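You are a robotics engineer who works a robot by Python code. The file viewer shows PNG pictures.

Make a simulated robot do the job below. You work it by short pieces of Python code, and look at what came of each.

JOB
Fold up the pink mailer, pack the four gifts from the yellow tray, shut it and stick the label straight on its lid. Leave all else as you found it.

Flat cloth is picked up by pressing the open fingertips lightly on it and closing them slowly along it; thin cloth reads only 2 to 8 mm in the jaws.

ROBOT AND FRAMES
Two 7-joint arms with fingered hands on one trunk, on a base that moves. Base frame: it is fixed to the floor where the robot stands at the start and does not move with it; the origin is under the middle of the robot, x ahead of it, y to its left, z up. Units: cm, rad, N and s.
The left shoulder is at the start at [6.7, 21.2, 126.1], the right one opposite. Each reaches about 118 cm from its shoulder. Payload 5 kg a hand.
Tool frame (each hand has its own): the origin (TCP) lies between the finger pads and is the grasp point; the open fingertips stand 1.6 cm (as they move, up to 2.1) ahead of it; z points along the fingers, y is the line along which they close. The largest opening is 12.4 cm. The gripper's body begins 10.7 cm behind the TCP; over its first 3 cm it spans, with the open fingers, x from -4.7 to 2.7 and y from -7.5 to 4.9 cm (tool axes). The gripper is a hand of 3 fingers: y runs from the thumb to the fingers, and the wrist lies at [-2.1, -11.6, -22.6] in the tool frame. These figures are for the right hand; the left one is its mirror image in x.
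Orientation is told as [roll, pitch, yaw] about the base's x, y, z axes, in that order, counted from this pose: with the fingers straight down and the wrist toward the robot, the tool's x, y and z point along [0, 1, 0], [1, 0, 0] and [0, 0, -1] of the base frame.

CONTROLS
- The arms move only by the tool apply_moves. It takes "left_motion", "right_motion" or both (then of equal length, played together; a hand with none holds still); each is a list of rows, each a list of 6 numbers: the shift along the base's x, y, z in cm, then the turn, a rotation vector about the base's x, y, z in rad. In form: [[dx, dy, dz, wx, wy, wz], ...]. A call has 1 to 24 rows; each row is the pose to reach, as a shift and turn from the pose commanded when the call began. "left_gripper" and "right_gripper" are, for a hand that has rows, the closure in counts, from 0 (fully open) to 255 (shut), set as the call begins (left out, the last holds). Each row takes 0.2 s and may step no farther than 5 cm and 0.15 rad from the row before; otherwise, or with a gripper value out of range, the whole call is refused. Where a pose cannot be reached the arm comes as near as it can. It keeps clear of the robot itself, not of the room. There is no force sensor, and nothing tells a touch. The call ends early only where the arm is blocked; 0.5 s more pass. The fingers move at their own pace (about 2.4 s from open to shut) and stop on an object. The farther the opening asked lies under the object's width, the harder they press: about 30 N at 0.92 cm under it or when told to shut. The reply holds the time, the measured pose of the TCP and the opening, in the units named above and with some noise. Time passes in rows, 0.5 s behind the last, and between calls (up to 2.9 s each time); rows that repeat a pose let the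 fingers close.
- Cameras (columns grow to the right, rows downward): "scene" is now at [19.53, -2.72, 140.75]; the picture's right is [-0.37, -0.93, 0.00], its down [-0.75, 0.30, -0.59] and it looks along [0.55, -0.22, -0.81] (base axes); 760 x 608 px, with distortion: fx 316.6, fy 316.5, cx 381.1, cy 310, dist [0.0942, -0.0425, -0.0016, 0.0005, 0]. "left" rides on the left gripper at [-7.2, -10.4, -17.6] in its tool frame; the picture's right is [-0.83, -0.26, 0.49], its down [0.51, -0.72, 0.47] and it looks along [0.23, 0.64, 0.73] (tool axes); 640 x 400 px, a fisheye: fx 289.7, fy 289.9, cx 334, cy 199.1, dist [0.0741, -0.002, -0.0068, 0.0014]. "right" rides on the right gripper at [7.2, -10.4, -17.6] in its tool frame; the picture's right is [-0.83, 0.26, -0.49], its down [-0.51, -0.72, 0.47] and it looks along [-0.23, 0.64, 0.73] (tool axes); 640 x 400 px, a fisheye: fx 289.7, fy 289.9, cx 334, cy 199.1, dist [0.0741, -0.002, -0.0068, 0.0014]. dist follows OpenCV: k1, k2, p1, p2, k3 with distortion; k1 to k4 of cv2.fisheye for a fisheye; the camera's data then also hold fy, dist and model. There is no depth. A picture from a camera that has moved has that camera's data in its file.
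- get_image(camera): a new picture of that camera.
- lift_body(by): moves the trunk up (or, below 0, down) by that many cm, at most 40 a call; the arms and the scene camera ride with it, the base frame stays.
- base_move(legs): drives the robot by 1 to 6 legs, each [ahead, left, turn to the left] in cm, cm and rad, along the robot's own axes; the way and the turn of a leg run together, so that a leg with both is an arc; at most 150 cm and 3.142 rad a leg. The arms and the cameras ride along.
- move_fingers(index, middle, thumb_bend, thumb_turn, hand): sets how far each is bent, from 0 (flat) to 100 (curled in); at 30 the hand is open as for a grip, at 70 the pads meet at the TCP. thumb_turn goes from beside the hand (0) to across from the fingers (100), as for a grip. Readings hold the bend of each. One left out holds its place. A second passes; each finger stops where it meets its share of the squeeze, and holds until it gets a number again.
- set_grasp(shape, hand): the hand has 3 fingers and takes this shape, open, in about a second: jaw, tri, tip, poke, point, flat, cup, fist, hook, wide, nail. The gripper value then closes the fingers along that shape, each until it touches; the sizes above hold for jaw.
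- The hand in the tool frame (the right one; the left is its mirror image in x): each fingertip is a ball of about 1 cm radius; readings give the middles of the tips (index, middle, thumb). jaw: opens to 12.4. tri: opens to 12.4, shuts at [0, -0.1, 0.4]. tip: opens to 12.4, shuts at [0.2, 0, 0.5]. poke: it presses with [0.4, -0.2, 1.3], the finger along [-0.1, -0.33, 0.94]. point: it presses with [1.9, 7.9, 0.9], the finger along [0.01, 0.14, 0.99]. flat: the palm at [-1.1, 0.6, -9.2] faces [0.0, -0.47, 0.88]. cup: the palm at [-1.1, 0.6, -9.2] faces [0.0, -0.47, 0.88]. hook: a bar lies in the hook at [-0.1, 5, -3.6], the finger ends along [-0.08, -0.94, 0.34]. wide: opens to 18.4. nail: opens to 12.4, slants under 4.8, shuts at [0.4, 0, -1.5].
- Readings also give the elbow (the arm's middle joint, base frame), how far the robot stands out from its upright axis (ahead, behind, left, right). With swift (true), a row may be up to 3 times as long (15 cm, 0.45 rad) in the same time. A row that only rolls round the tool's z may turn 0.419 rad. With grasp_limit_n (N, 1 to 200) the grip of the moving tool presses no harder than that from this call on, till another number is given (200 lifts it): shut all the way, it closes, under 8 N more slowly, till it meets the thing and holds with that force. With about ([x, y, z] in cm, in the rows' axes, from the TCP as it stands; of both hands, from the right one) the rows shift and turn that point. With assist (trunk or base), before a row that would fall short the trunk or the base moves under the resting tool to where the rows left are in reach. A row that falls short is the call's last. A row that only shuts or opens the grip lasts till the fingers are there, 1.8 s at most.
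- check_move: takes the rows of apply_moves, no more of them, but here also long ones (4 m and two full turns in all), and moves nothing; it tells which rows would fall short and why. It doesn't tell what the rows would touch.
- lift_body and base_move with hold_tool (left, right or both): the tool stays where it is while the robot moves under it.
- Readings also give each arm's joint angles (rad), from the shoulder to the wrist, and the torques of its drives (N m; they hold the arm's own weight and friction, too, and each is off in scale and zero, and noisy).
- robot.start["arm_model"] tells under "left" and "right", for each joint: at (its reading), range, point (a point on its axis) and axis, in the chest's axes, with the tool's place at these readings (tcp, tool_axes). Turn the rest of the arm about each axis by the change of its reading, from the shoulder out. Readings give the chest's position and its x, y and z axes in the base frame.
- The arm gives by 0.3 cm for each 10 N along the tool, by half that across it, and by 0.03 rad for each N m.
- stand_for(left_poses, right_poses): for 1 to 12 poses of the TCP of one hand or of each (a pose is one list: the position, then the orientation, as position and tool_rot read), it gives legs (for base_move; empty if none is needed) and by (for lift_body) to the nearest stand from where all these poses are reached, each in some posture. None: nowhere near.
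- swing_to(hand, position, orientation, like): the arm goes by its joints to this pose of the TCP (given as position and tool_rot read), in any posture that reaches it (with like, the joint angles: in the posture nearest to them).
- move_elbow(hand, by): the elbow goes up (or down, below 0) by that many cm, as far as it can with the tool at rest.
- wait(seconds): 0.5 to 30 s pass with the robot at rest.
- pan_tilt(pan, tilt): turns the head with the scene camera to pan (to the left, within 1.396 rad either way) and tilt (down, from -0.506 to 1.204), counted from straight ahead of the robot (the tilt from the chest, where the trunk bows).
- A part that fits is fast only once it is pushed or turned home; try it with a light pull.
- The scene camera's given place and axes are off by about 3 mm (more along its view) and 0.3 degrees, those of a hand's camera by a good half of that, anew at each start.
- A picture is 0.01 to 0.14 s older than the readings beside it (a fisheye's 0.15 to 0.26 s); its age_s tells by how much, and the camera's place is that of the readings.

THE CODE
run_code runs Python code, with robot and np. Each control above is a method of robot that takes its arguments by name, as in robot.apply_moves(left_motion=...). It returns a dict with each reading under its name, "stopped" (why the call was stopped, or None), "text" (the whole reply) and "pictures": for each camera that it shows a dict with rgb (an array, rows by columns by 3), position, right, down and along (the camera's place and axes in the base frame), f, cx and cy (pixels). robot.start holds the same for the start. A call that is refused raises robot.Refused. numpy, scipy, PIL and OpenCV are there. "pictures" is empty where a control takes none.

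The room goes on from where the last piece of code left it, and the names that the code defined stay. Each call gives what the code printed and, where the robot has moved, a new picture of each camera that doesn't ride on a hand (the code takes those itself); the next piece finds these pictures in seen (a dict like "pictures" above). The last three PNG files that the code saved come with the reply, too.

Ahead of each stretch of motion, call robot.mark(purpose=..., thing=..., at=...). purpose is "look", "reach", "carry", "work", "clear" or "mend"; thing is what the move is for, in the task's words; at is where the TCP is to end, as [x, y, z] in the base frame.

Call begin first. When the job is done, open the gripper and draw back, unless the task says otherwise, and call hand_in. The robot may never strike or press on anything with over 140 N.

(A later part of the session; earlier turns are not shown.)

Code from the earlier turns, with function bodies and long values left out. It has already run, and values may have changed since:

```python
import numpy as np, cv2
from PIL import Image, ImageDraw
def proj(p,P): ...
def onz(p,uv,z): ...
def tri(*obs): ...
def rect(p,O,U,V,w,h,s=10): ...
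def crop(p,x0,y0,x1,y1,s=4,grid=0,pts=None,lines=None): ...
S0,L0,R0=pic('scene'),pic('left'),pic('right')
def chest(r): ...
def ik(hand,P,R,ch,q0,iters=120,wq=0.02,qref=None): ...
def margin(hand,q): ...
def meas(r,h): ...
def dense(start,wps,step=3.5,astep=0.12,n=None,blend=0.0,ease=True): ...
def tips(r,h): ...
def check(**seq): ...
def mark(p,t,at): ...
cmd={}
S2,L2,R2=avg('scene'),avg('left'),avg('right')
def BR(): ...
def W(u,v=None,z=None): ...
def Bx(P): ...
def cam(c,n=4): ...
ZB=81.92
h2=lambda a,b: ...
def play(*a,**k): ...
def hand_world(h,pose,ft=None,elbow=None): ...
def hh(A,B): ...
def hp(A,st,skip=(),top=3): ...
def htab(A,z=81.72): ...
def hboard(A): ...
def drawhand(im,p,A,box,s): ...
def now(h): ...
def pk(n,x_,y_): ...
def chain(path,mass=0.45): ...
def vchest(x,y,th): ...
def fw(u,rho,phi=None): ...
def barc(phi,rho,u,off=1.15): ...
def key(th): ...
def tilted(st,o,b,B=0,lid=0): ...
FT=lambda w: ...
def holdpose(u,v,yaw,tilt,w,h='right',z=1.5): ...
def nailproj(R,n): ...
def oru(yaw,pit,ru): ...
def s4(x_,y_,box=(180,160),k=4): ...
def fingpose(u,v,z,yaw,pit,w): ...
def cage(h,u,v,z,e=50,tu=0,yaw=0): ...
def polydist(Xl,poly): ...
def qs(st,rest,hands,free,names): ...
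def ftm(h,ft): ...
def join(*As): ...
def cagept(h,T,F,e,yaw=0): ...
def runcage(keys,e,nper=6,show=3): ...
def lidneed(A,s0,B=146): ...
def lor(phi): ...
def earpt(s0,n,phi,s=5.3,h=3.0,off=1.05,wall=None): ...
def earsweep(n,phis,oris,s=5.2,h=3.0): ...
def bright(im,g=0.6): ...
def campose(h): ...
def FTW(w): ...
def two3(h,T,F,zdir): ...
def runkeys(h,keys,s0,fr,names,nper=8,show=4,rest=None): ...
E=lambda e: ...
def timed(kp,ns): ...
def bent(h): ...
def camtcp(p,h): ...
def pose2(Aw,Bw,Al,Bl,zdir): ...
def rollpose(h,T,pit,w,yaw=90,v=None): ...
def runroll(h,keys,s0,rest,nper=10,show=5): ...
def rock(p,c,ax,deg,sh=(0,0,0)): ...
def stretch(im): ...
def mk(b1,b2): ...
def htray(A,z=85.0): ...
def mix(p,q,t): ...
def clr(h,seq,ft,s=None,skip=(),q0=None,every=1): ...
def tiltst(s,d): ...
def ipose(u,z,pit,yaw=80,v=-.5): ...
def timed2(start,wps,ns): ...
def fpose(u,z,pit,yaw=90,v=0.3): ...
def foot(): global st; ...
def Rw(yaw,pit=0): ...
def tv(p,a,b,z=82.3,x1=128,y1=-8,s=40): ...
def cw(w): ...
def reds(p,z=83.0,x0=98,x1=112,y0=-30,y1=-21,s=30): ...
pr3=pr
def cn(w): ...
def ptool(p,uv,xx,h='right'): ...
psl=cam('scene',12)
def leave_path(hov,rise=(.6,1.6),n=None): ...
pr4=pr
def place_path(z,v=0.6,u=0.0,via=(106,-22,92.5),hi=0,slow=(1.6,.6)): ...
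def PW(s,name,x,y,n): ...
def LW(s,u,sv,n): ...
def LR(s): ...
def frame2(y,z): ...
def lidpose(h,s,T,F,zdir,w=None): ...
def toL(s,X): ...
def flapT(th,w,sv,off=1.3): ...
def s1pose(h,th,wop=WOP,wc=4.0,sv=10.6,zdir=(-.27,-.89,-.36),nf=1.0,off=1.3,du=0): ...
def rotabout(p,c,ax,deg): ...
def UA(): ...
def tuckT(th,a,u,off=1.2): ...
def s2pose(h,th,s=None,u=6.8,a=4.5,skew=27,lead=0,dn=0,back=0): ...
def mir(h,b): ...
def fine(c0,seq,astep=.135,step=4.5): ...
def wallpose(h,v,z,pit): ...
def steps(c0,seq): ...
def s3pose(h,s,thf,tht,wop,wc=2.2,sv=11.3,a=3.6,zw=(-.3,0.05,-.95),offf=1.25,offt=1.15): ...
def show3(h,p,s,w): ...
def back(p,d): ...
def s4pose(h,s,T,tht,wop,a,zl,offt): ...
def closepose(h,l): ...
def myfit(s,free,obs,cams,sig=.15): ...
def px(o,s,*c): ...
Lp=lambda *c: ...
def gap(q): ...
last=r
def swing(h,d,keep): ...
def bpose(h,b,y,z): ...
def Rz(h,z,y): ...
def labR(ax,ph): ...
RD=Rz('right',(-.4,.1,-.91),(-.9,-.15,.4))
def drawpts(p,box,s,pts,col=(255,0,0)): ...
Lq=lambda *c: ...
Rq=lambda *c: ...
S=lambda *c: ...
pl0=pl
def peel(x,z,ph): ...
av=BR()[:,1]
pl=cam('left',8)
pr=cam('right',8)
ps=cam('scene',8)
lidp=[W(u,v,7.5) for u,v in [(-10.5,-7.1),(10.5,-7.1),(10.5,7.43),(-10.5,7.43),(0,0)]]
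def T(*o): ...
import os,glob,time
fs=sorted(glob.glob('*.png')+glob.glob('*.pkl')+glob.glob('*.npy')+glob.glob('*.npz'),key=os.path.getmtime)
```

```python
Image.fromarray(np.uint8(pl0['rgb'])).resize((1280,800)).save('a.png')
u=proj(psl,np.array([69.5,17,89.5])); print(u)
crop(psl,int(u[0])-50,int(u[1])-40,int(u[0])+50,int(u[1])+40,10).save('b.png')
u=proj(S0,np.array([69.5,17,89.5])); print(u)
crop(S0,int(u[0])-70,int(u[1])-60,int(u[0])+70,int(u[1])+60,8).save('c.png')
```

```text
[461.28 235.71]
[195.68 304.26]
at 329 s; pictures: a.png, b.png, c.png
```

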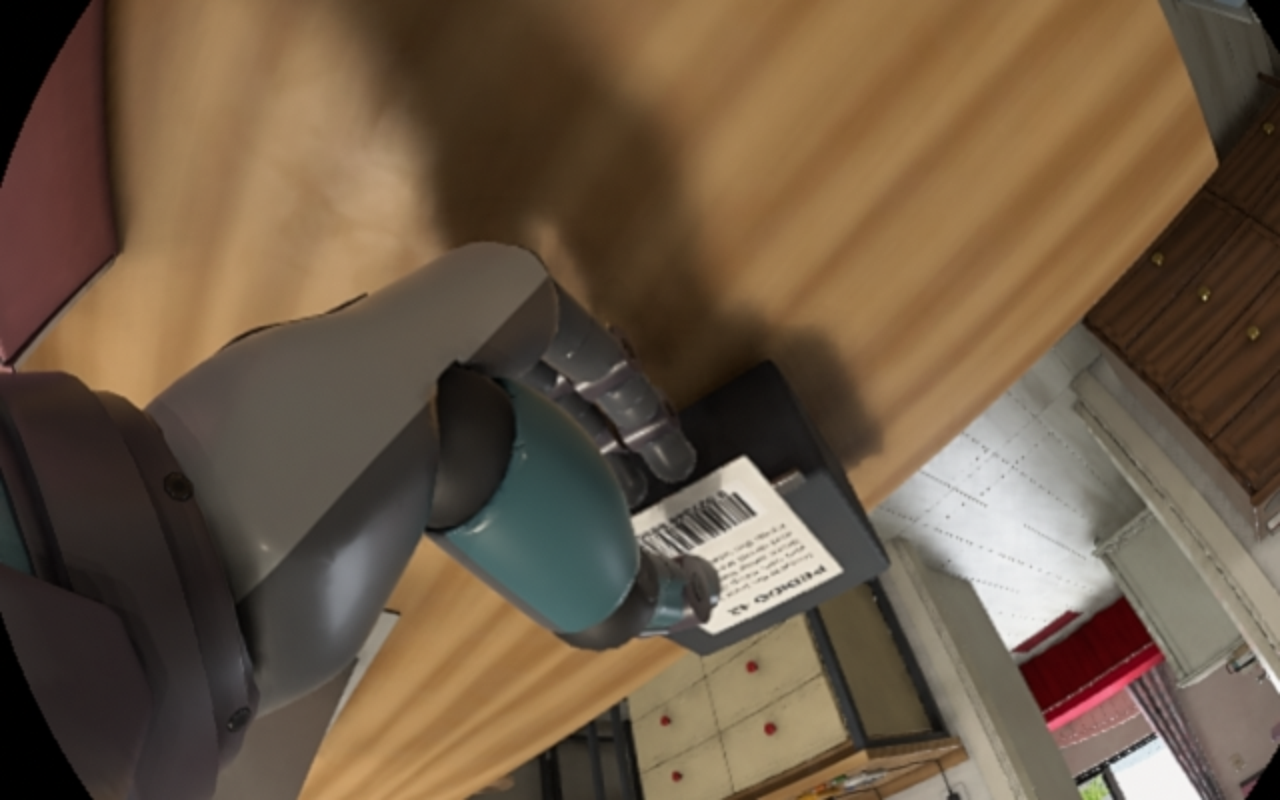

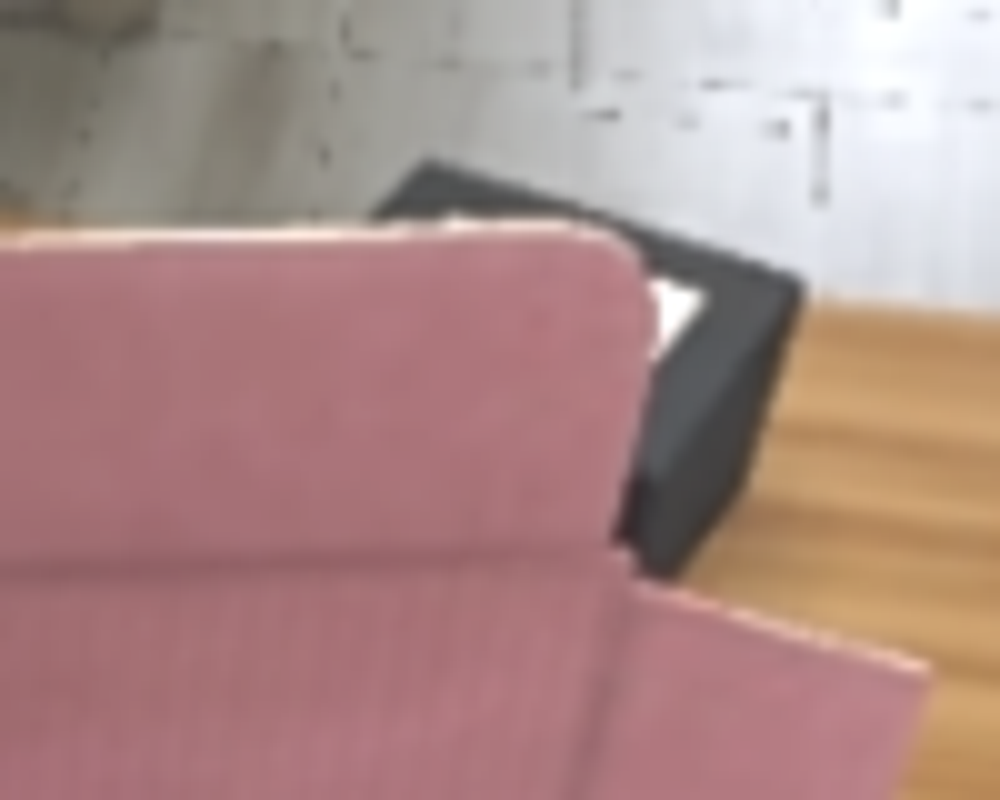

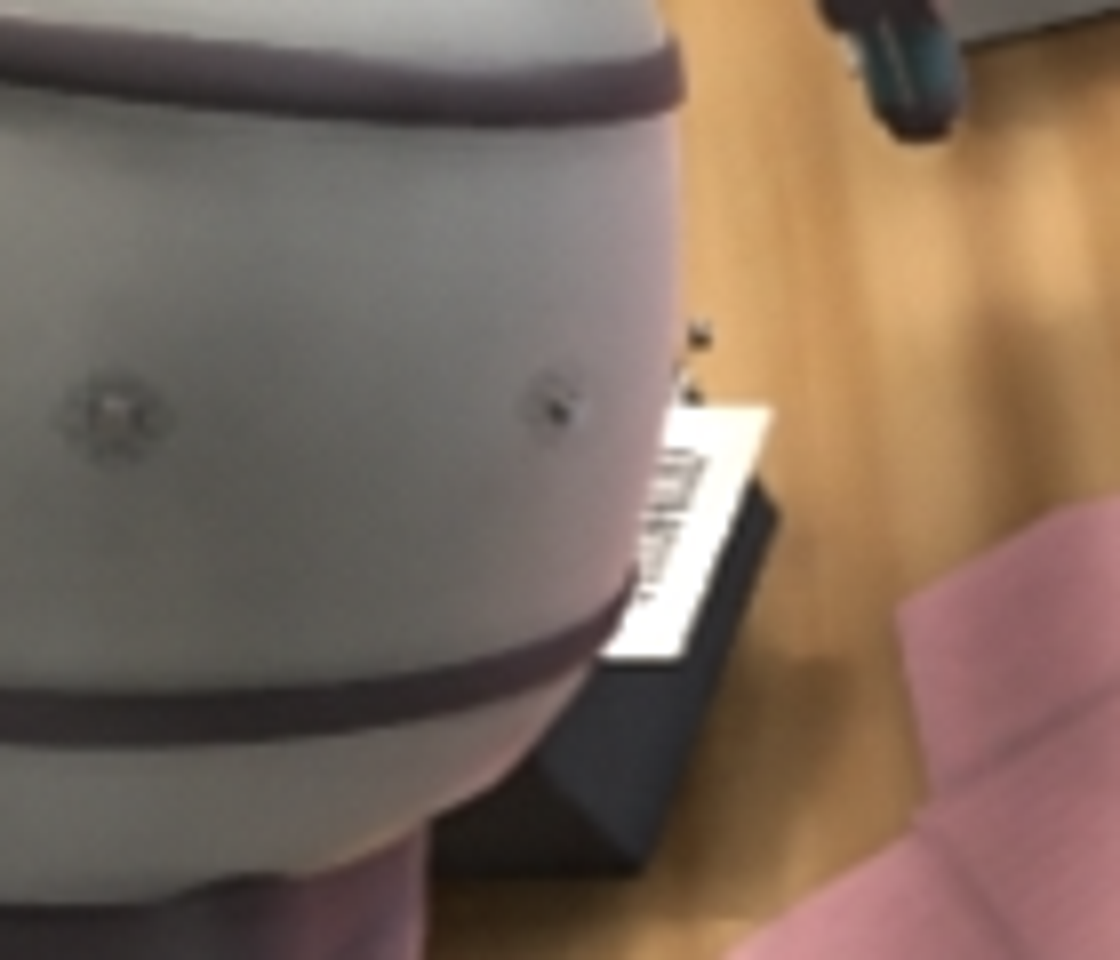

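```python
from matplotlib.path import Path
```

```text
Traceback (most recent call last):
  File "code250", line 1, in <module>
    from matplotlib.path import Path
ModuleNotFoundError: No module named 'matplotlib'
at 329 s; pictures: none, as the robot has not moved
```

```python
import cv2
poly=np.array([(420,120),(400,125),(388,141),(357,172),(352,174),(343,190),(341,199),(333,206),(326,212),(324,222),(317,238),(318,250),(327,254),(329,264),(314,272),(314,290),(345,308),(400,310),(520,400),(640,400),(640,200)],np.float32)
def campose(p,h,pose):
    # camera p moved rigidly from cmd[h] to pose
    Rr=pose[1]@cmd[h][1].T; q=dict(p); q['position']=pose[0]+Rr@(np.array(p['position'])-cmd[h][0])
    for k in ('right','down','along'): q[k]=Rr@np.array(p[k])
    return q
cor=[(-3.1,6.4,9.0),(4.7,5.6,9.0),(-3.1,6.0,7.5),(4.7,6.0,7.5)]
for b in [(13.5,5,12.2),(11,8,11.5),(10,8.5,11),(9,9,11),(8,9,11),(10,7.5,10),(9,8.5,10),(7,9,10.5)]:
    q=campose(pr,'right',(W(*b),RD))
    uv=[proj(q,W(*c)) for c in cor]
    A=hand_world('right',(W(*b),RD),ftm('right',FTW(.8)))
    print(b,[round(-cv2.pointPolygonTest(poly,(float(u[0]),float(u[1])),True),1) for u in uv],'brd',hboard(A))
print(Bx(np.array(tips(last,'right'))))
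```

```text
(13.5, 5, 12.2) [-2.2, -5.4, 0.4, -3.1] brd (4.4, 'wrist')
(11, 8, 11.5) [16.5, 18.7, 19.1, 20.0] brd (2.8, 'wrist')
(10, 8.5, 11) [19.2, 21.9, 21.8, 23.2] brd (2.9, 'wrist')
(9, 9, 11) [21.9, 27.3, 24.9, 28.9] brd (3.4, 'wrist')
(8, 9, 11) [20.2, 27.6, 24.5, 31.1] brd (4.2, 'wrist')
(10, 7.5, 10) [8.9, 7.7, 14.0, 9.7] brd (3.1, 'wrist')
(9, 8.5, 10) [16.8, 18.2, 20.7, 19.7] brd (3.3, 'wrist')
(7, 9, 10.5) [18.7, 26.0, 23.2, 30.7] brd (4.8, 'wrist')
[[12.18  4.05 12.42]
 [11.87  6.49 12.8 ]
 [14.69  5.35 11.55]]
at 329 s; pictures: none, as the robot has not moved
```

```python
ftL=ftm('left',FTW(0.))
def AL(pose):
    q,e,pts=ik('left',pose[0],pose[1],chest(last),np.array(last['left_joint angles']))
    return hand_world('left',pose,ftL,elbow=pts[3])
def ARt(pose,w,q0=None):
    q,e,pts=ik('right',pose[0],pose[1],chest(last),np.array(last['right_joint angles']) if q0 is None else q0)
    return hand_world('right',pose,ftm('right',FTW(w)),elbow=pts[3]),q,e
Lp=(W(.6,-3.8,13.5),labR(av,24))
for nm,R_ in [('RD',RD),('vert',Rz('right',(0,0,-1),(-1,0,0))),('v10',Rz('right',(0,-.17,-1),(-1,0,0))),('u10',Rz('right',(-.17,0,-1),(-1,0,0))),('yaw20',Rz('right',(0,0,-1),(-.94,.34,0))),('yaw-20',Rz('right',(0,0,-1),(-.94,-.34,0)))]:
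    for b in [(9.5,8,11.5),(.8,5,9),(.8,0,9),(.8,-5,9)]:
        q0=np.array(last['right_joint angles'])
        for p_ in dense(cmd['right'],[(W(*b),R_)]):
            A,q0,e=ARt(p_,4.,q0)
        print(nm,b,'ik',round(e,2),'m',margin('right',q0).min().round(2),int(margin('right',q0).argmin()),'brd',hboard(A),'hh',hh(A,AL(Lp)))
```

```text
RD (9.5, 8, 11.5) ik 0.0 m 0.85 2 brd (3.8, 'wrist') hh (8.7, 'index', 'thumb')
RD (0.8, 5, 9) ik 0.0 m 0.74 3 brd (11.2, 'wrist') hh (3.6, 'index', 'thumb')
RD (0.8, 0, 9) ik 0.0 m 0.6 3 brd (13.5, 'wrist') hh (-1.0, 'index', 'thumb')
RD (0.8, -5, 9) ik 0.0 m 0.47 3 brd (16.4, 'wrist') hh (-1.9, 'index', 'thumb')
vert (9.5, 8, 11.5) ik 0.0 m 0.62 2 brd (12.1, 'wrist') hh (8.6, 'index', 'thumb')
vert (0.8, 5, 9) ik 0.0 m 0.54 2 brd (18.1, 'arm') hh (5.6, 'index', 'thumb')
vert (0.8, 0, 9) ik 0.0 m 0.51 2 brd (20.8, 'arm') hh (1.5, 'palm', 'thumb')
vert (0.8, -5, 9) ik 0.0 m 0.41 3 brd (23.8, 'arm') hh (-1.3, 'palm', 'thumb')
v10 (9.5, 8, 11.5) ik 0.0 m 0.63 2 brd (10.8, 'wrist') hh (9.2, 'index', 'thumb')
v10 (0.8, 5, 9) ik 0.0 m 0.58 2 brd (15.9, 'arm') hh (6.5, 'index', 'thumb')
v10 (0.8, 0, 9) ik 0.0 m 0.55 2 brd (18.4, 'arm') hh (2.6, 'index', 'index')
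v10 (0.8, -5, 9) ik 0.0 m 0.51 3 brd (21.1, 'arm') hh (-0.1, 'palm', 'thumb')
u10 (9.5, 8, 11.5) ik 0.0 m 0.7 2 brd (8.3, 'wrist') hh (9.0, 'index', 'thumb')
u10 (0.8, 5, 9) ik 0.0 m 0.63 2 brd (15.6, 'arm') hh (5.2, 'index', 'thumb')
u10 (0.8, 0, 9) ik 0.0 m 0.57 3 brd (18.0, 'wrist') hh (1.0, 'index', 'thumb')
u10 (0.8, -5, 9) ik 0.0 m 0.44 3 brd (20.6, 'wrist') hh (-1.8, 'palm', 'thumb')
yaw20 (9.5, 8, 11.5) ik 0.0 m 0.48 2 brd (14.0, 'wrist') hh (10.1, 'index', 'thumb')
yaw20 (0.8, 5, 9) ik 0.0 m 0.28 6 brd (21.0, 'arm') hh (5.0, 'thumb', 'thumb')
yaw20 (0.8, 0, 9) ik 0.0 m 0.11 6 brd (23.7, 'wrist') hh (1.3, 'thumb', 'middle')
yaw20 (0.8, -5, 9) ik 0.0 m 0.0 6 brd (25.0, 'arm') hh (-0.9, 'palm', 'thumb')
yaw-20 (9.5, 8, 11.5) ik 0.0 m 0.69 2 brd (12.4, 'wrist') hh (7.6, 'index', 'thumb')
yaw-20 (0.8, 5, 9) ik 0.0 m 0.65 2 brd (16.5, 'arm') hh (4.2, 'index', 'thumb')
yaw-20 (0.8, 0, 9) ik 0.0 m 0.62 2 brd (18.9, 'arm') hh (0.7, 'palm', 'thumb')
yaw-20 (0.8, -5, 9) ik 0.0 m 0.51 3 brd (21.6, 'arm') hh (-1.5, 'palm', 'thumb')
at 329 s; pictures: none, as the robot has not moved
```

```python
RV=Rz('right',(0,0,-1),(-1,0,0))
for b in [(13,6,11.5),(11,6,11.5),(11,7,11.5),(11,8,11.5),(10,7,11),(10,8,11),(9,8,11),(9,7,11)]:
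    q=campose(pr,'right',(W(*b),RV))
    uv=[proj(q,W(*c)) for c in cor]
    print(b,[round(-cv2.pointPolygonTest(poly,(float(u[0]),float(u[1])),True),1) for u in uv],Bx(q['position']).round(1),np.round(uv[0]),np.round(uv[1]))
print(FTW(4.),FTW(.8),FTW(5.))
```

```text
(13, 6, 11.5) [12.7, 3.7, 15.6, 1.4] [23.7 -1.3 29.7] [360. 151.] [338. 194.]
(11, 6, 11.5) [7.6, -2.4, 8.8, -4.1] [21.7 -1.3 29.7] [357. 161.] [333. 209.]
(11, 7, 11.5) [16.0, 7.3, 16.8, 5.2] [21.7 -0.3 29.7] [350. 157.] [324. 204.]
(11, 8, 11.5) [24.1, 17.2, 25.2, 14.6] [21.7  0.7 29.7] [342. 152.] [315. 199.]
(10, 7, 11) [13.6, 3.4, 14.8, 4.7] [20.7 -0.3 29.2] [350. 160.] [324. 209.]
(10, 8, 11) [21.3, 14.1, 23.5, 14.4] [20.7  0.7 29.2] [342. 155.] [314. 204.]
(9, 8, 11) [17.8, 14.6, 22.7, 15.1] [19.7  0.7 29.2] [340. 161.] [311. 212.]
(9, 7, 11) [9.2, 4.2, 13.7, 4.7] [19.7 -0.3 29.2] [348. 166.] [321. 218.]
[[0.83, 2.95, np.float64(0.5)], [-1.57, 2.95, np.float64(0.5)], [0, -3.1, np.float64(0.4)]] [[0.83, 1.35, np.float64(0.5)], [-1.57, 1.35, np.float64(0.5)], [0, -1.5, np.float64(0.4)]] [[0.83, 3.45, np.float64(0.5)], [-1.57, 3.45, np.float64(0.5)], [0, -3.6, np.float64(0.4)]]
at 329 s; pictures: none, as the robot has not moved
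```

```python
Lt=(W(.8,-3.8,15.4),labR(av,24)); Rt=(W(10.5,7.7,11.3),RV)
sr=dense(cmd['right'],[Rt],n=5); sl=dense(cmd['left'],[Lt],n=5)
print(steps(cmd['right'],sr)); print(check(left=sl,right=sr))
mark('carry','label',Lt[0])
r=play(left=sl,right=sr)
print(r['stopped'],Bx(meas(r,'left')[0]).round(2),Bx(meas(r,'right')[0]).round(2))
pl=cam('left',8); pr=cam('right',8); ps=cam('scene',8)
drawpts(pl,(240,140,520,380),4,lidp).save('a.png')
drawpts(pr,(200,60,480,300),4,lidp).save('b.png')
drawpts(ps,(300,200,560,420),4,lidp).save('c.png')
```

```text
[0.97 0.1 ]
every row is in reach
left fingertips at the last pose, as now bent (base frame): [[62.9, -22.3, 96.7], [65.2, -21.6, 96.7], [63.6, -21.6, 98.2]]
right fingertips at the last pose, as now bent (base frame): [[69.0, -9.5, 92.8], [68.2, -7.2, 92.8], [71.5, -8.0, 92.9]]
{'stopped': None, 'text': 'every row is in reach\nleft fingertips at the last pose, as now bent (base frame): [[62.9, -22.3, 96.7], [65.2, -21.6, 96.7], [63.6, -21.6, 98.2]]\nright fingertips at the last pose, as now bent (base frame): [[69.0, -9.5, 92.8], [68.2, -7.2, 92.8], [71.5, -8.0, 92.9]]', 'every row is in reach': '', 'left fingertips at the last pose, as now bent (base frame)': [[62.9, -22.3, 96.7], [65.2, -21.6, 96.7], [63.6, -21.6, 98.2]], 'right fingertips at the last pose, as now bent (base frame)': [[69.0, -9.5, 92.8], [68.2, -7.2, 92.8], [71.5, -8.0, 92.9]], 'pictures': {}}
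left P [ 63.88 -22.16  97.42] rpy [  0.4  65.9 -74. ] err [ 0.1  -0.12  0.1 ] [-0.  -0.2 -0. ] w 0.01 elb [ 31. -31. 137.] marg 0.29
right P [69.84 -8.27 93.26] rpy [   0.2    0.1 -164.3] err [-0.17  0.08  0.04] [-0.2 -0.1  0. ] w 0.75 elb [114. -29. 128.] marg 0.64
None [ 0.87 -3.94 15.5 ] [10.36  7.82 11.34]
at 331 s; pictures: scene, a.png, b.png, c.png
```

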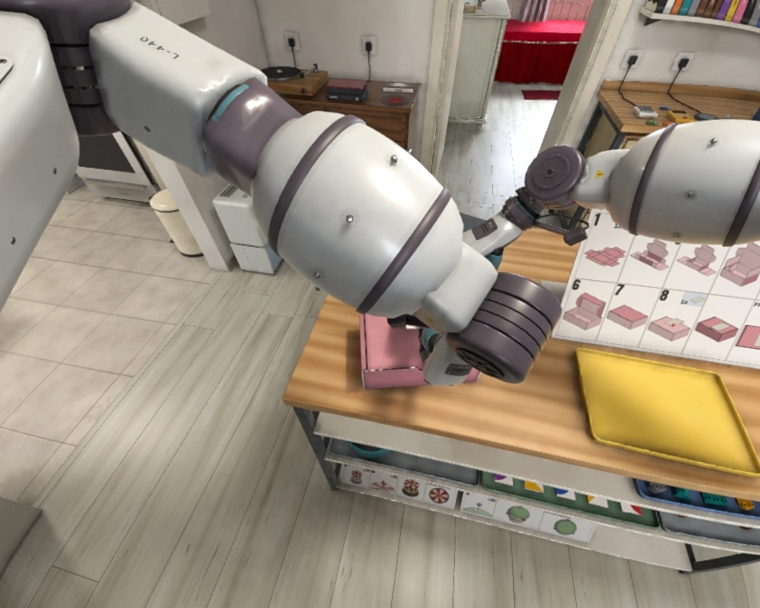

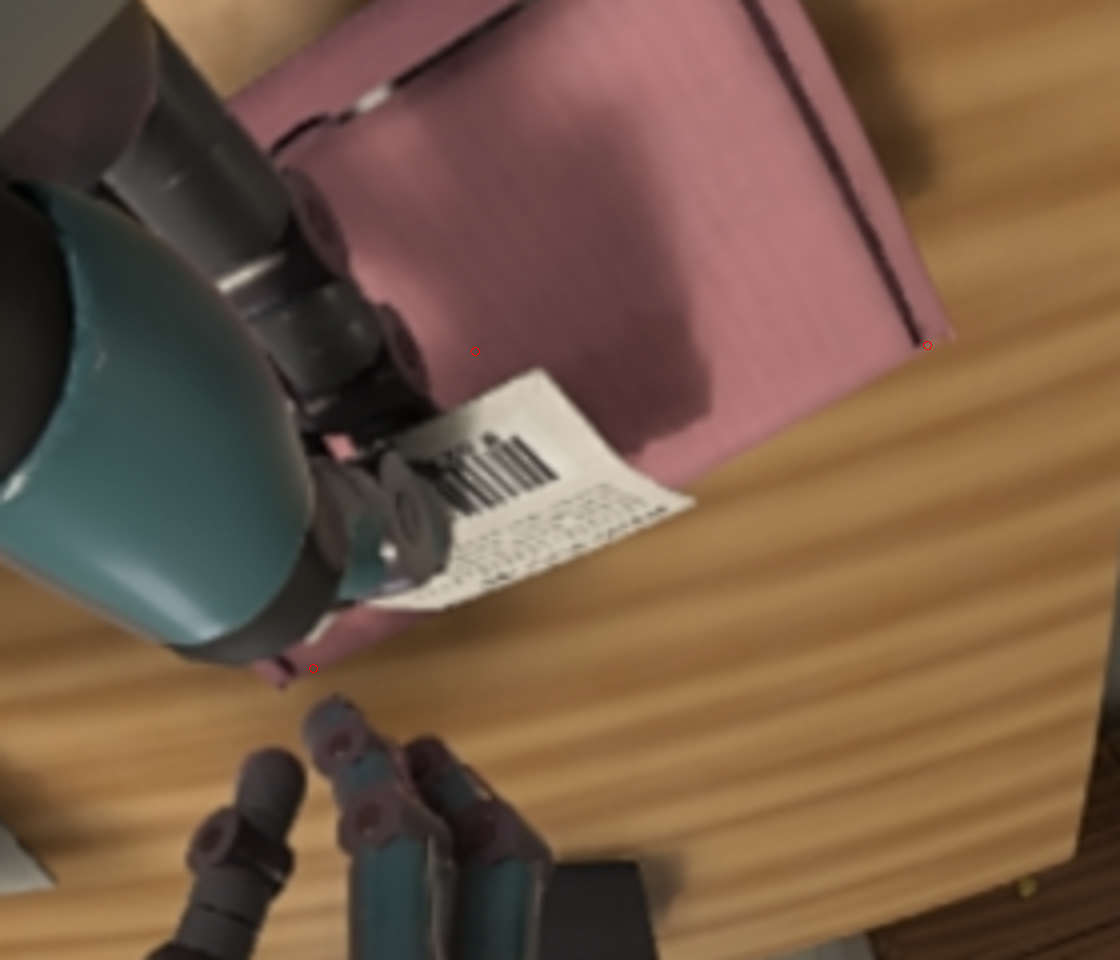

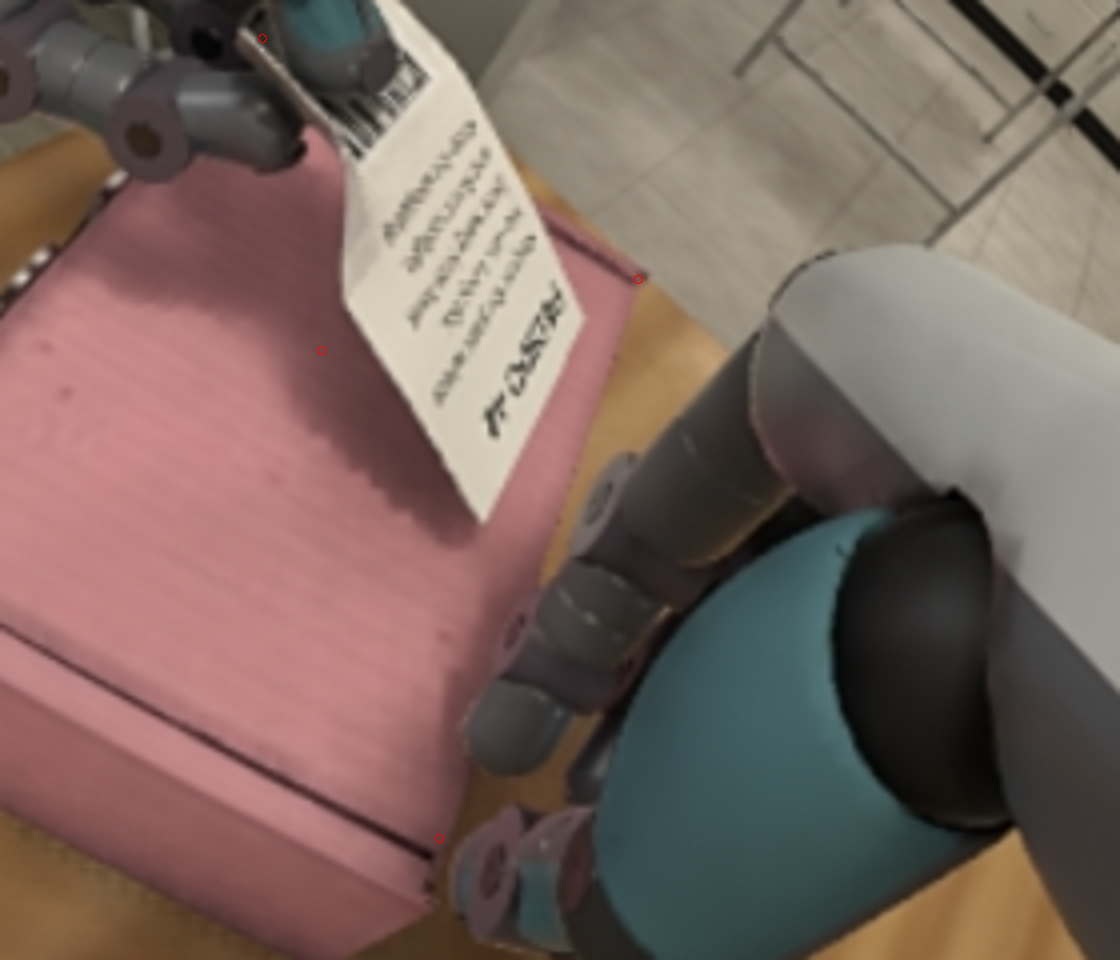

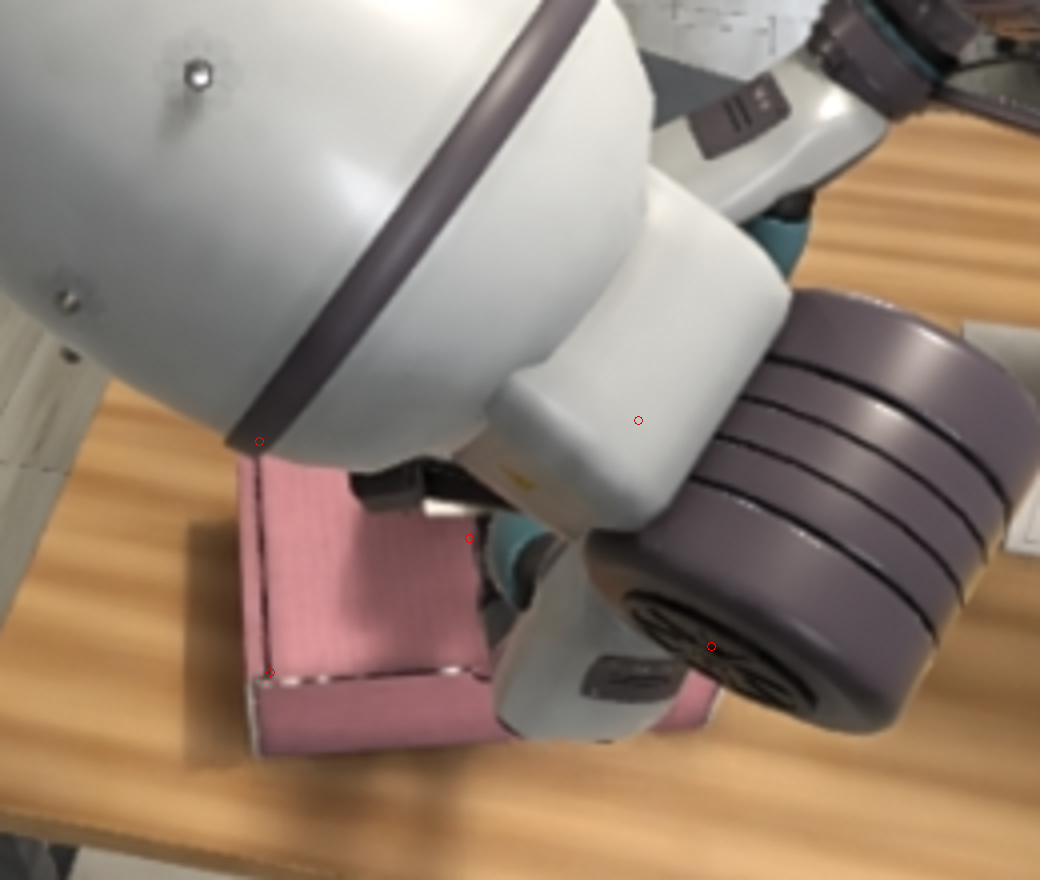

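```python
crop(pl,300,215,490,320,6,grid=10).save('a.png')
crop(pr,270,100,380,295,6,grid=10).save('b.png')
crop(ps,630,275,760,370,8).save('c.png')
```

```text
at 331 s; pictures: a.png, b.png, c.png
```

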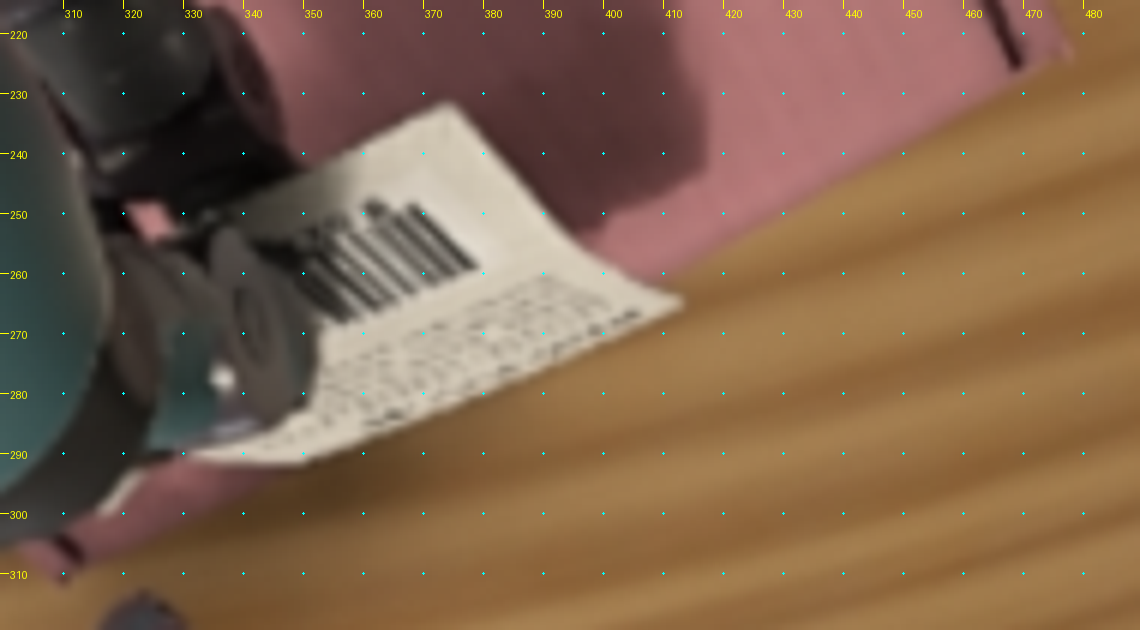

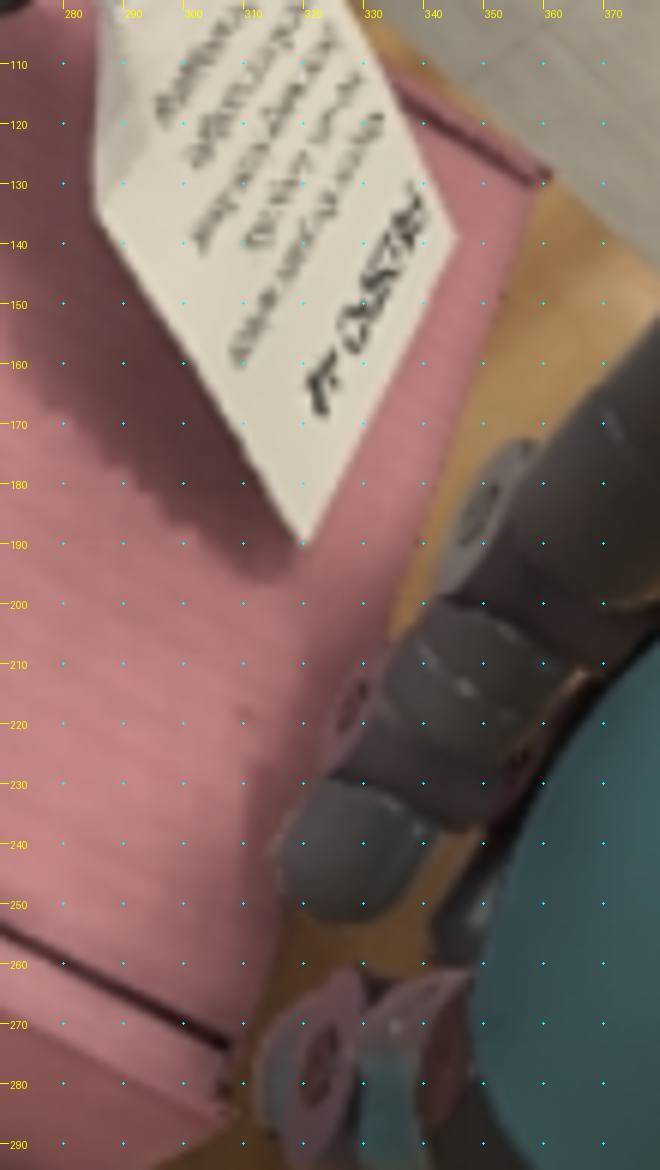

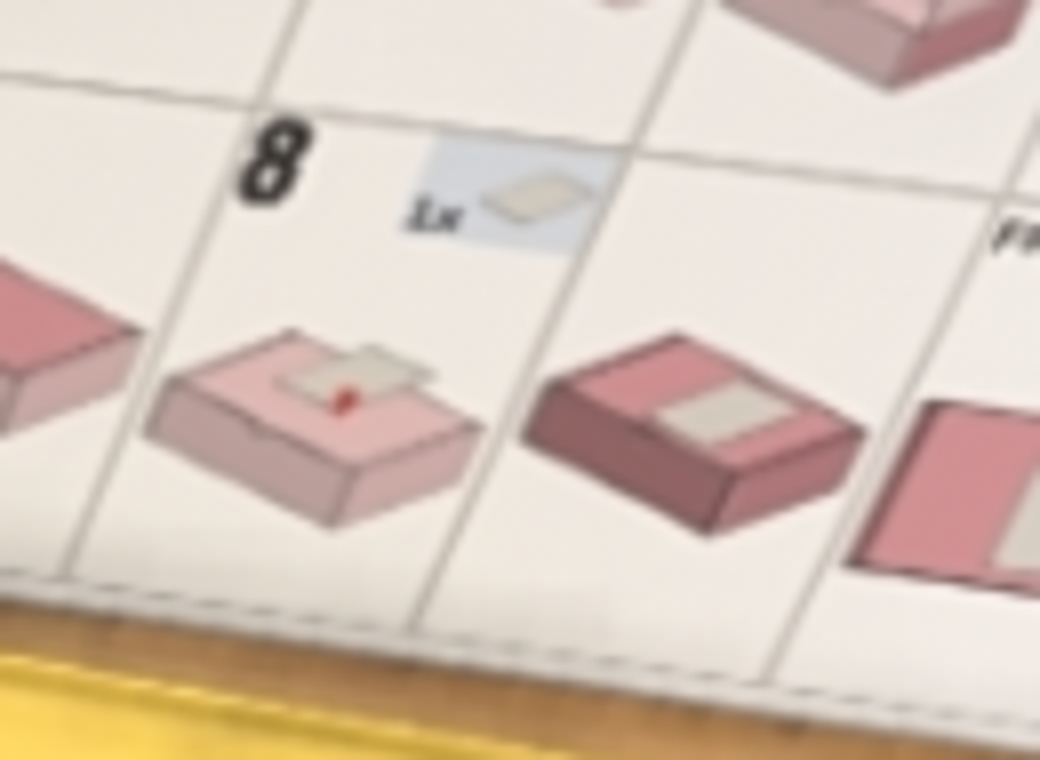

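```python
X=np.array([130,-4,88.])
for nm in ['S0','S2','pt','psl','R2','pr1','pr2','pr3','pr4','Ra','R1']:
    p=globals()[nm]; u=proj(p,X); print(nm,np.round(u),np.linalg.norm(np.array(p['position'])-X).round(0))
# rectify the board plane
o=np.array([92,7,108.]); ex=np.array([1,0,0.]); ey=np.array([0,-14.9,-26.28]); Ly=np.linalg.norm(ey); ey/=Ly
Image.fromarray(np.uint8(rect(S2,o-ex*2,ex,ey,50,Ly+2,24))).save('a.png')
Image.fromarray(np.uint8(rect(pr3,o-ex*2,ex,ey,50,Ly+2,24))).save('b.png')
Image.fromarray(np.uint8(rect(pr4,o-ex*2,ex,ey,50,Ly+2,24))).save('c.png')
```

```text
S0 [256. 147.] 122.0
S2 [748. 366.] 92.0
pt [764. 336.] 102.0
psl [765. 336.] 102.0
R2 [443. 571.] 52.0
pr1 [441. 476.] 33.0
pr2 [511. 488.] 30.0
pr3 [464. 481.] 32.0
pr4 [420. 588.] 27.0
Ra [238. -35.] 89.0
R1 [534. 230.] 89.0
at 331 s; pictures: a.png, b.png, c.png
```

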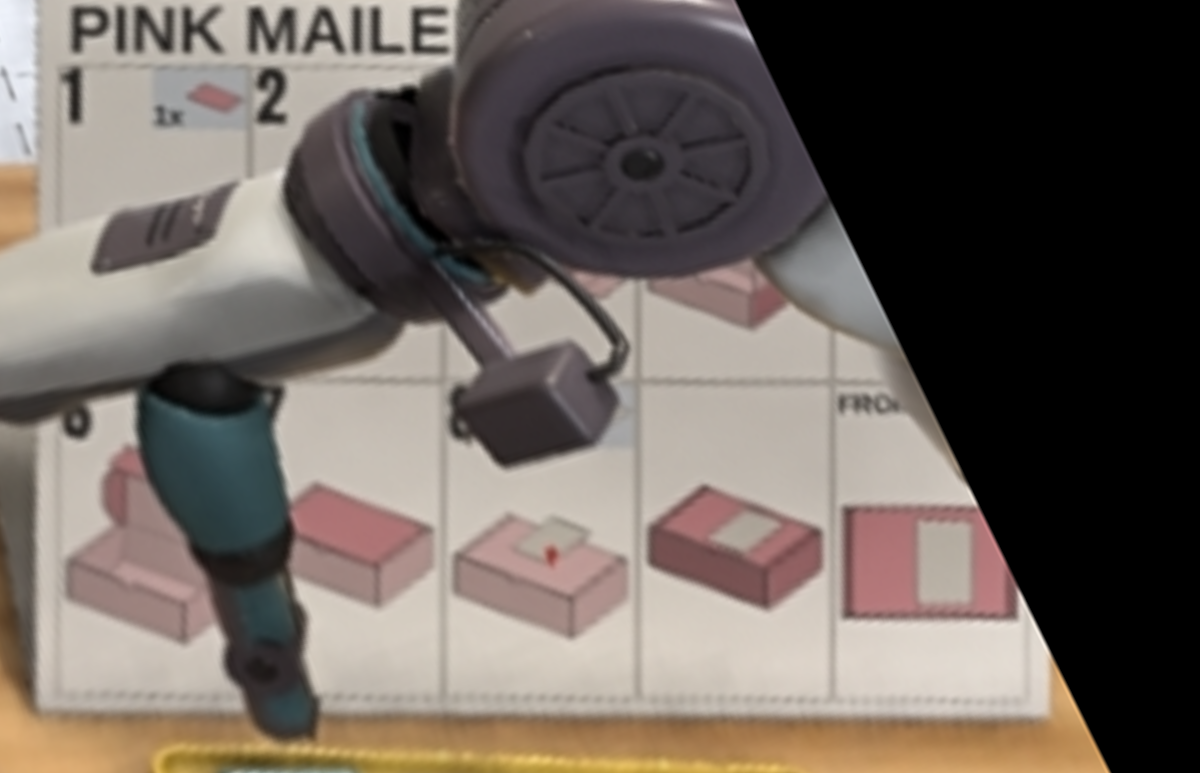

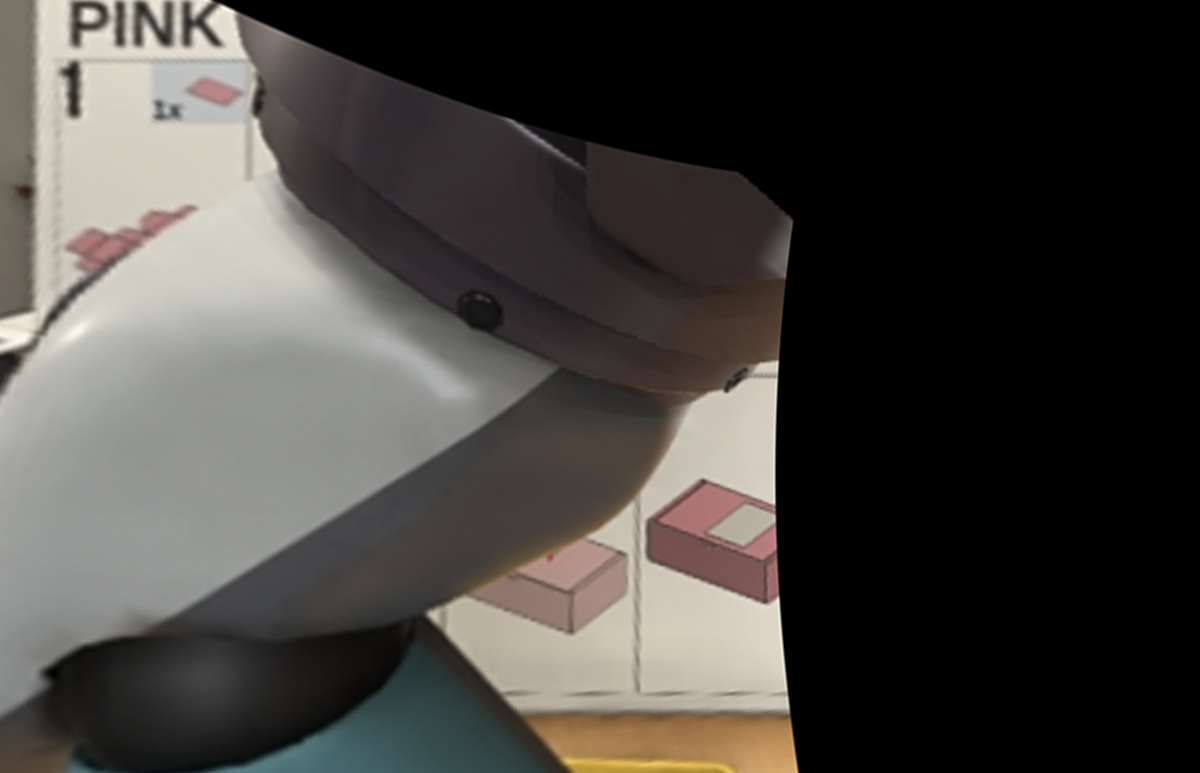

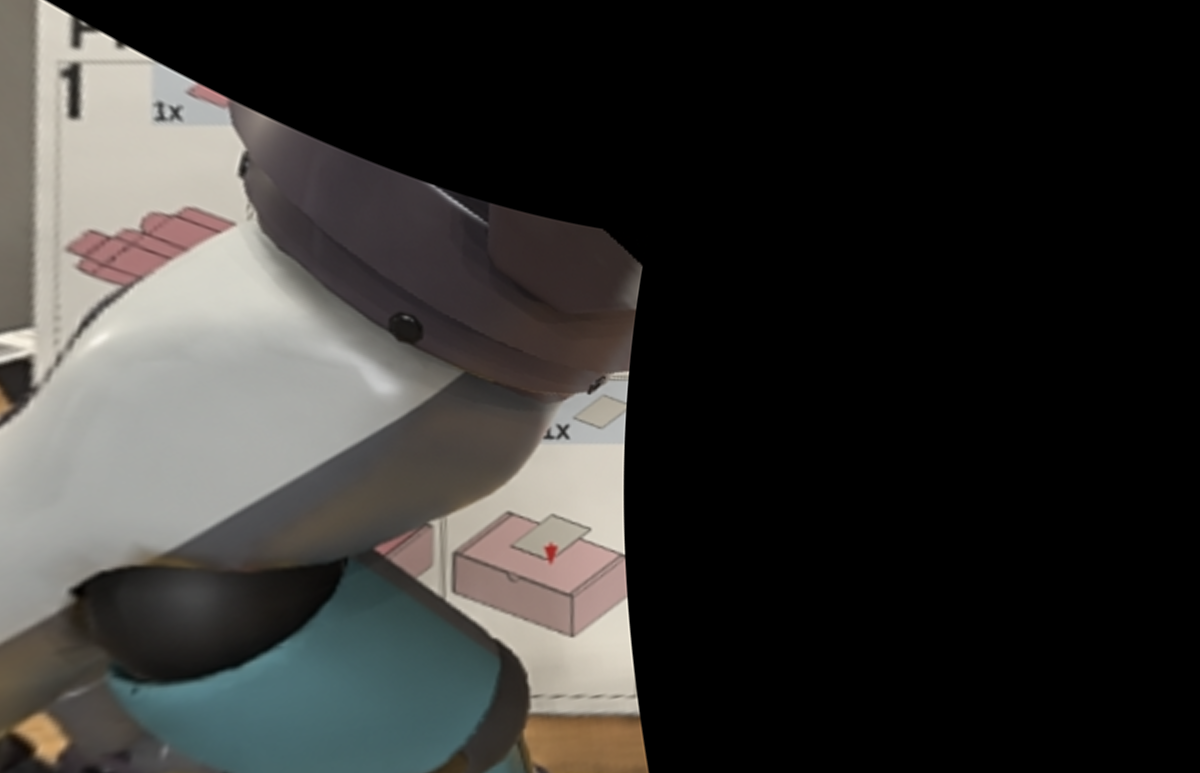

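```python
print('lid BL',T((pl,(469.3,226.0)),(pr,(358.5,130.5))))
print('lid BR',T((pl,(312.7,308.0)),(pr,(308,274))))
print('farL',T((pl,(414,264.7)),(pr,(346.2,138.7))))
print('farR',T((pl,(349.5,291.8)),(pr,(320,191.3))))
print('kinkL',T((pl,(395,255)),(pr,(316.5,78))))
print('kinkR',T((pl,(331,290)),(pr,(285,134))))
for nm,p,uvs in [('L',pl,[(469.3,226.0),(312.7,308.0)]),('R',pr,[(358.5,130.5),(308,274)])]:
    a,b=[Bx(onz(p,u,ZB+7.5)) for u in uvs]; print(nm,a.round(2),b.round(2),np.degrees(np.arctan2(b[1]-a[1],b[0]-a[0])).round(2))
crop(pr,230,30,360,150,8,grid=10).save('a.png')
```

```text
lid BL (array([-10.3 ,   7.42,   7.4 ]), [array([0.2, 0.2]), array([-0.2,  0.1])])
lid BR (array([11.1 ,  7.3 ,  7.62]), [array([0.8, 0.6]), array([-1.5,  0.2])])
farL (array([-3.1 ,  5.39, 10.64]), [array([0.4, 0.4]), array([-0.5,  0.1])])
farR (array([ 4.54,  5.11, 10.06]), [array([0.1, 0.1]), array([-0.1,  0. ])])
kinkL (array([-2.93, -0.58, 14.87]), [array([0.9, 0.8]), array([-0.9,  0.2])])
kinkR (array([ 4.1 ,  0.19, 13.61]), [array([-3.1, -2.1]), array([ 4.3, -0.5])])
L [-10.27   7.29   7.5 ] [11.2   7.26  7.5 ] -0.09
R [-10.2    7.41   7.5 ] [10.96  7.47  7.5 ] 0.15
at 331 s; pictures: a.png
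```

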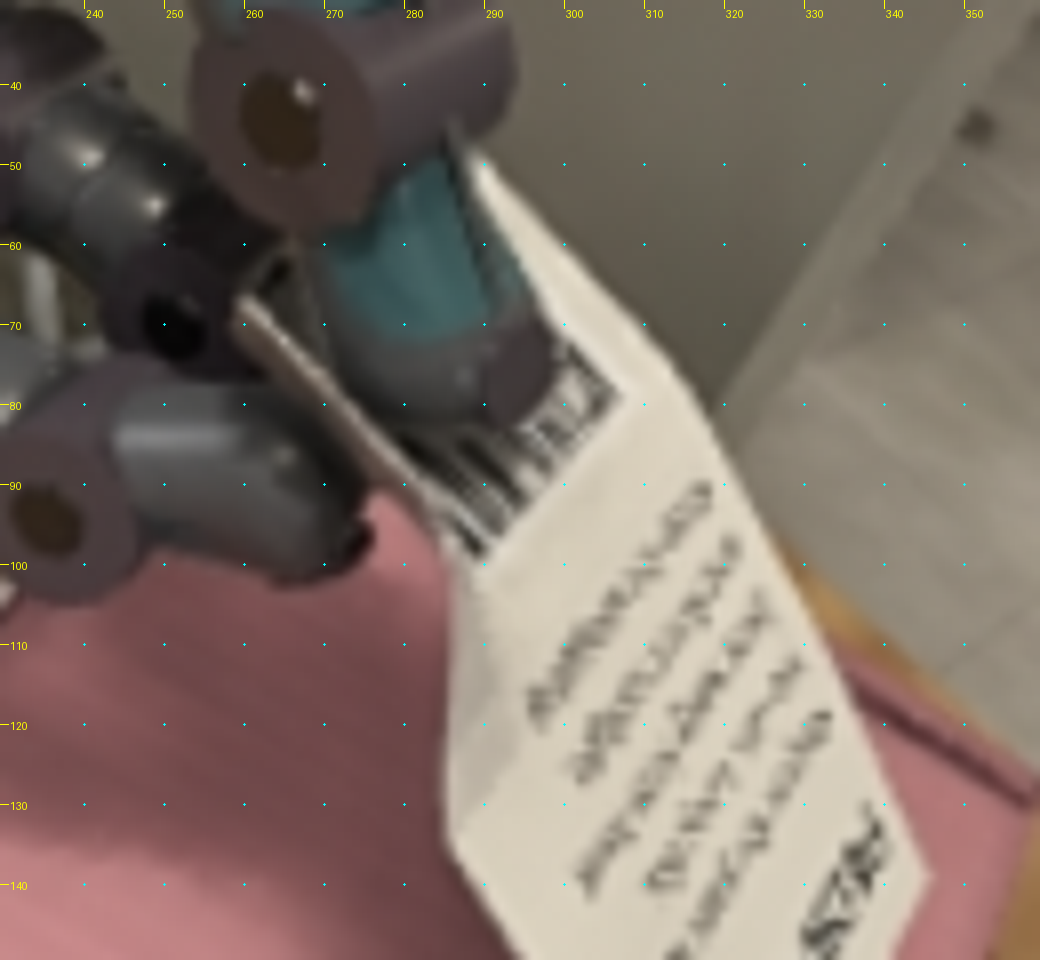

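```python
c=cmd['left']
Lt=rotabout(c,W(.72,5.25,10.35),np.array([0,0,1.]),-1.0)
Lt=(Lt[0]+BR()@np.array([1.5,.55,-2.3]),Lt[1])
print(Bx(Lt[0]).round(2))
sl=dense(c,[Lt],n=4)
clr('left',sl[-1:],ftL)
mark('carry','label',Lt[0])
r=play(left=sl)
pl=cam('left',8); pr=cam('right',8)
crop(pl,300,215,490,335,6,grid=10).save('a.png')
crop(pr,260,110,380,295,6,grid=10).save('b.png')
```

```text
[ 2.14 -3.25 13.1 ]
0 [ 2.1 -3.3 13.1] ik 0.0 m 0.33 3 [(3.1, 'index', 'lid'), (3.3, 'index', 'F')] tab (10.6, 'index') tray (26.2, 'palm') brd (29.7, 'middle')
left P [ 65.01 -21.31  95.03] rpy [  0.2  66.1 -74.8] err [ 0.09 -0.16  0.01] [ 0.1 -0.1  0.3] w 0.01 elb [ 32. -30. 136.] marg 0.33
at 332 s; pictures: scene, a.png, b.png
```

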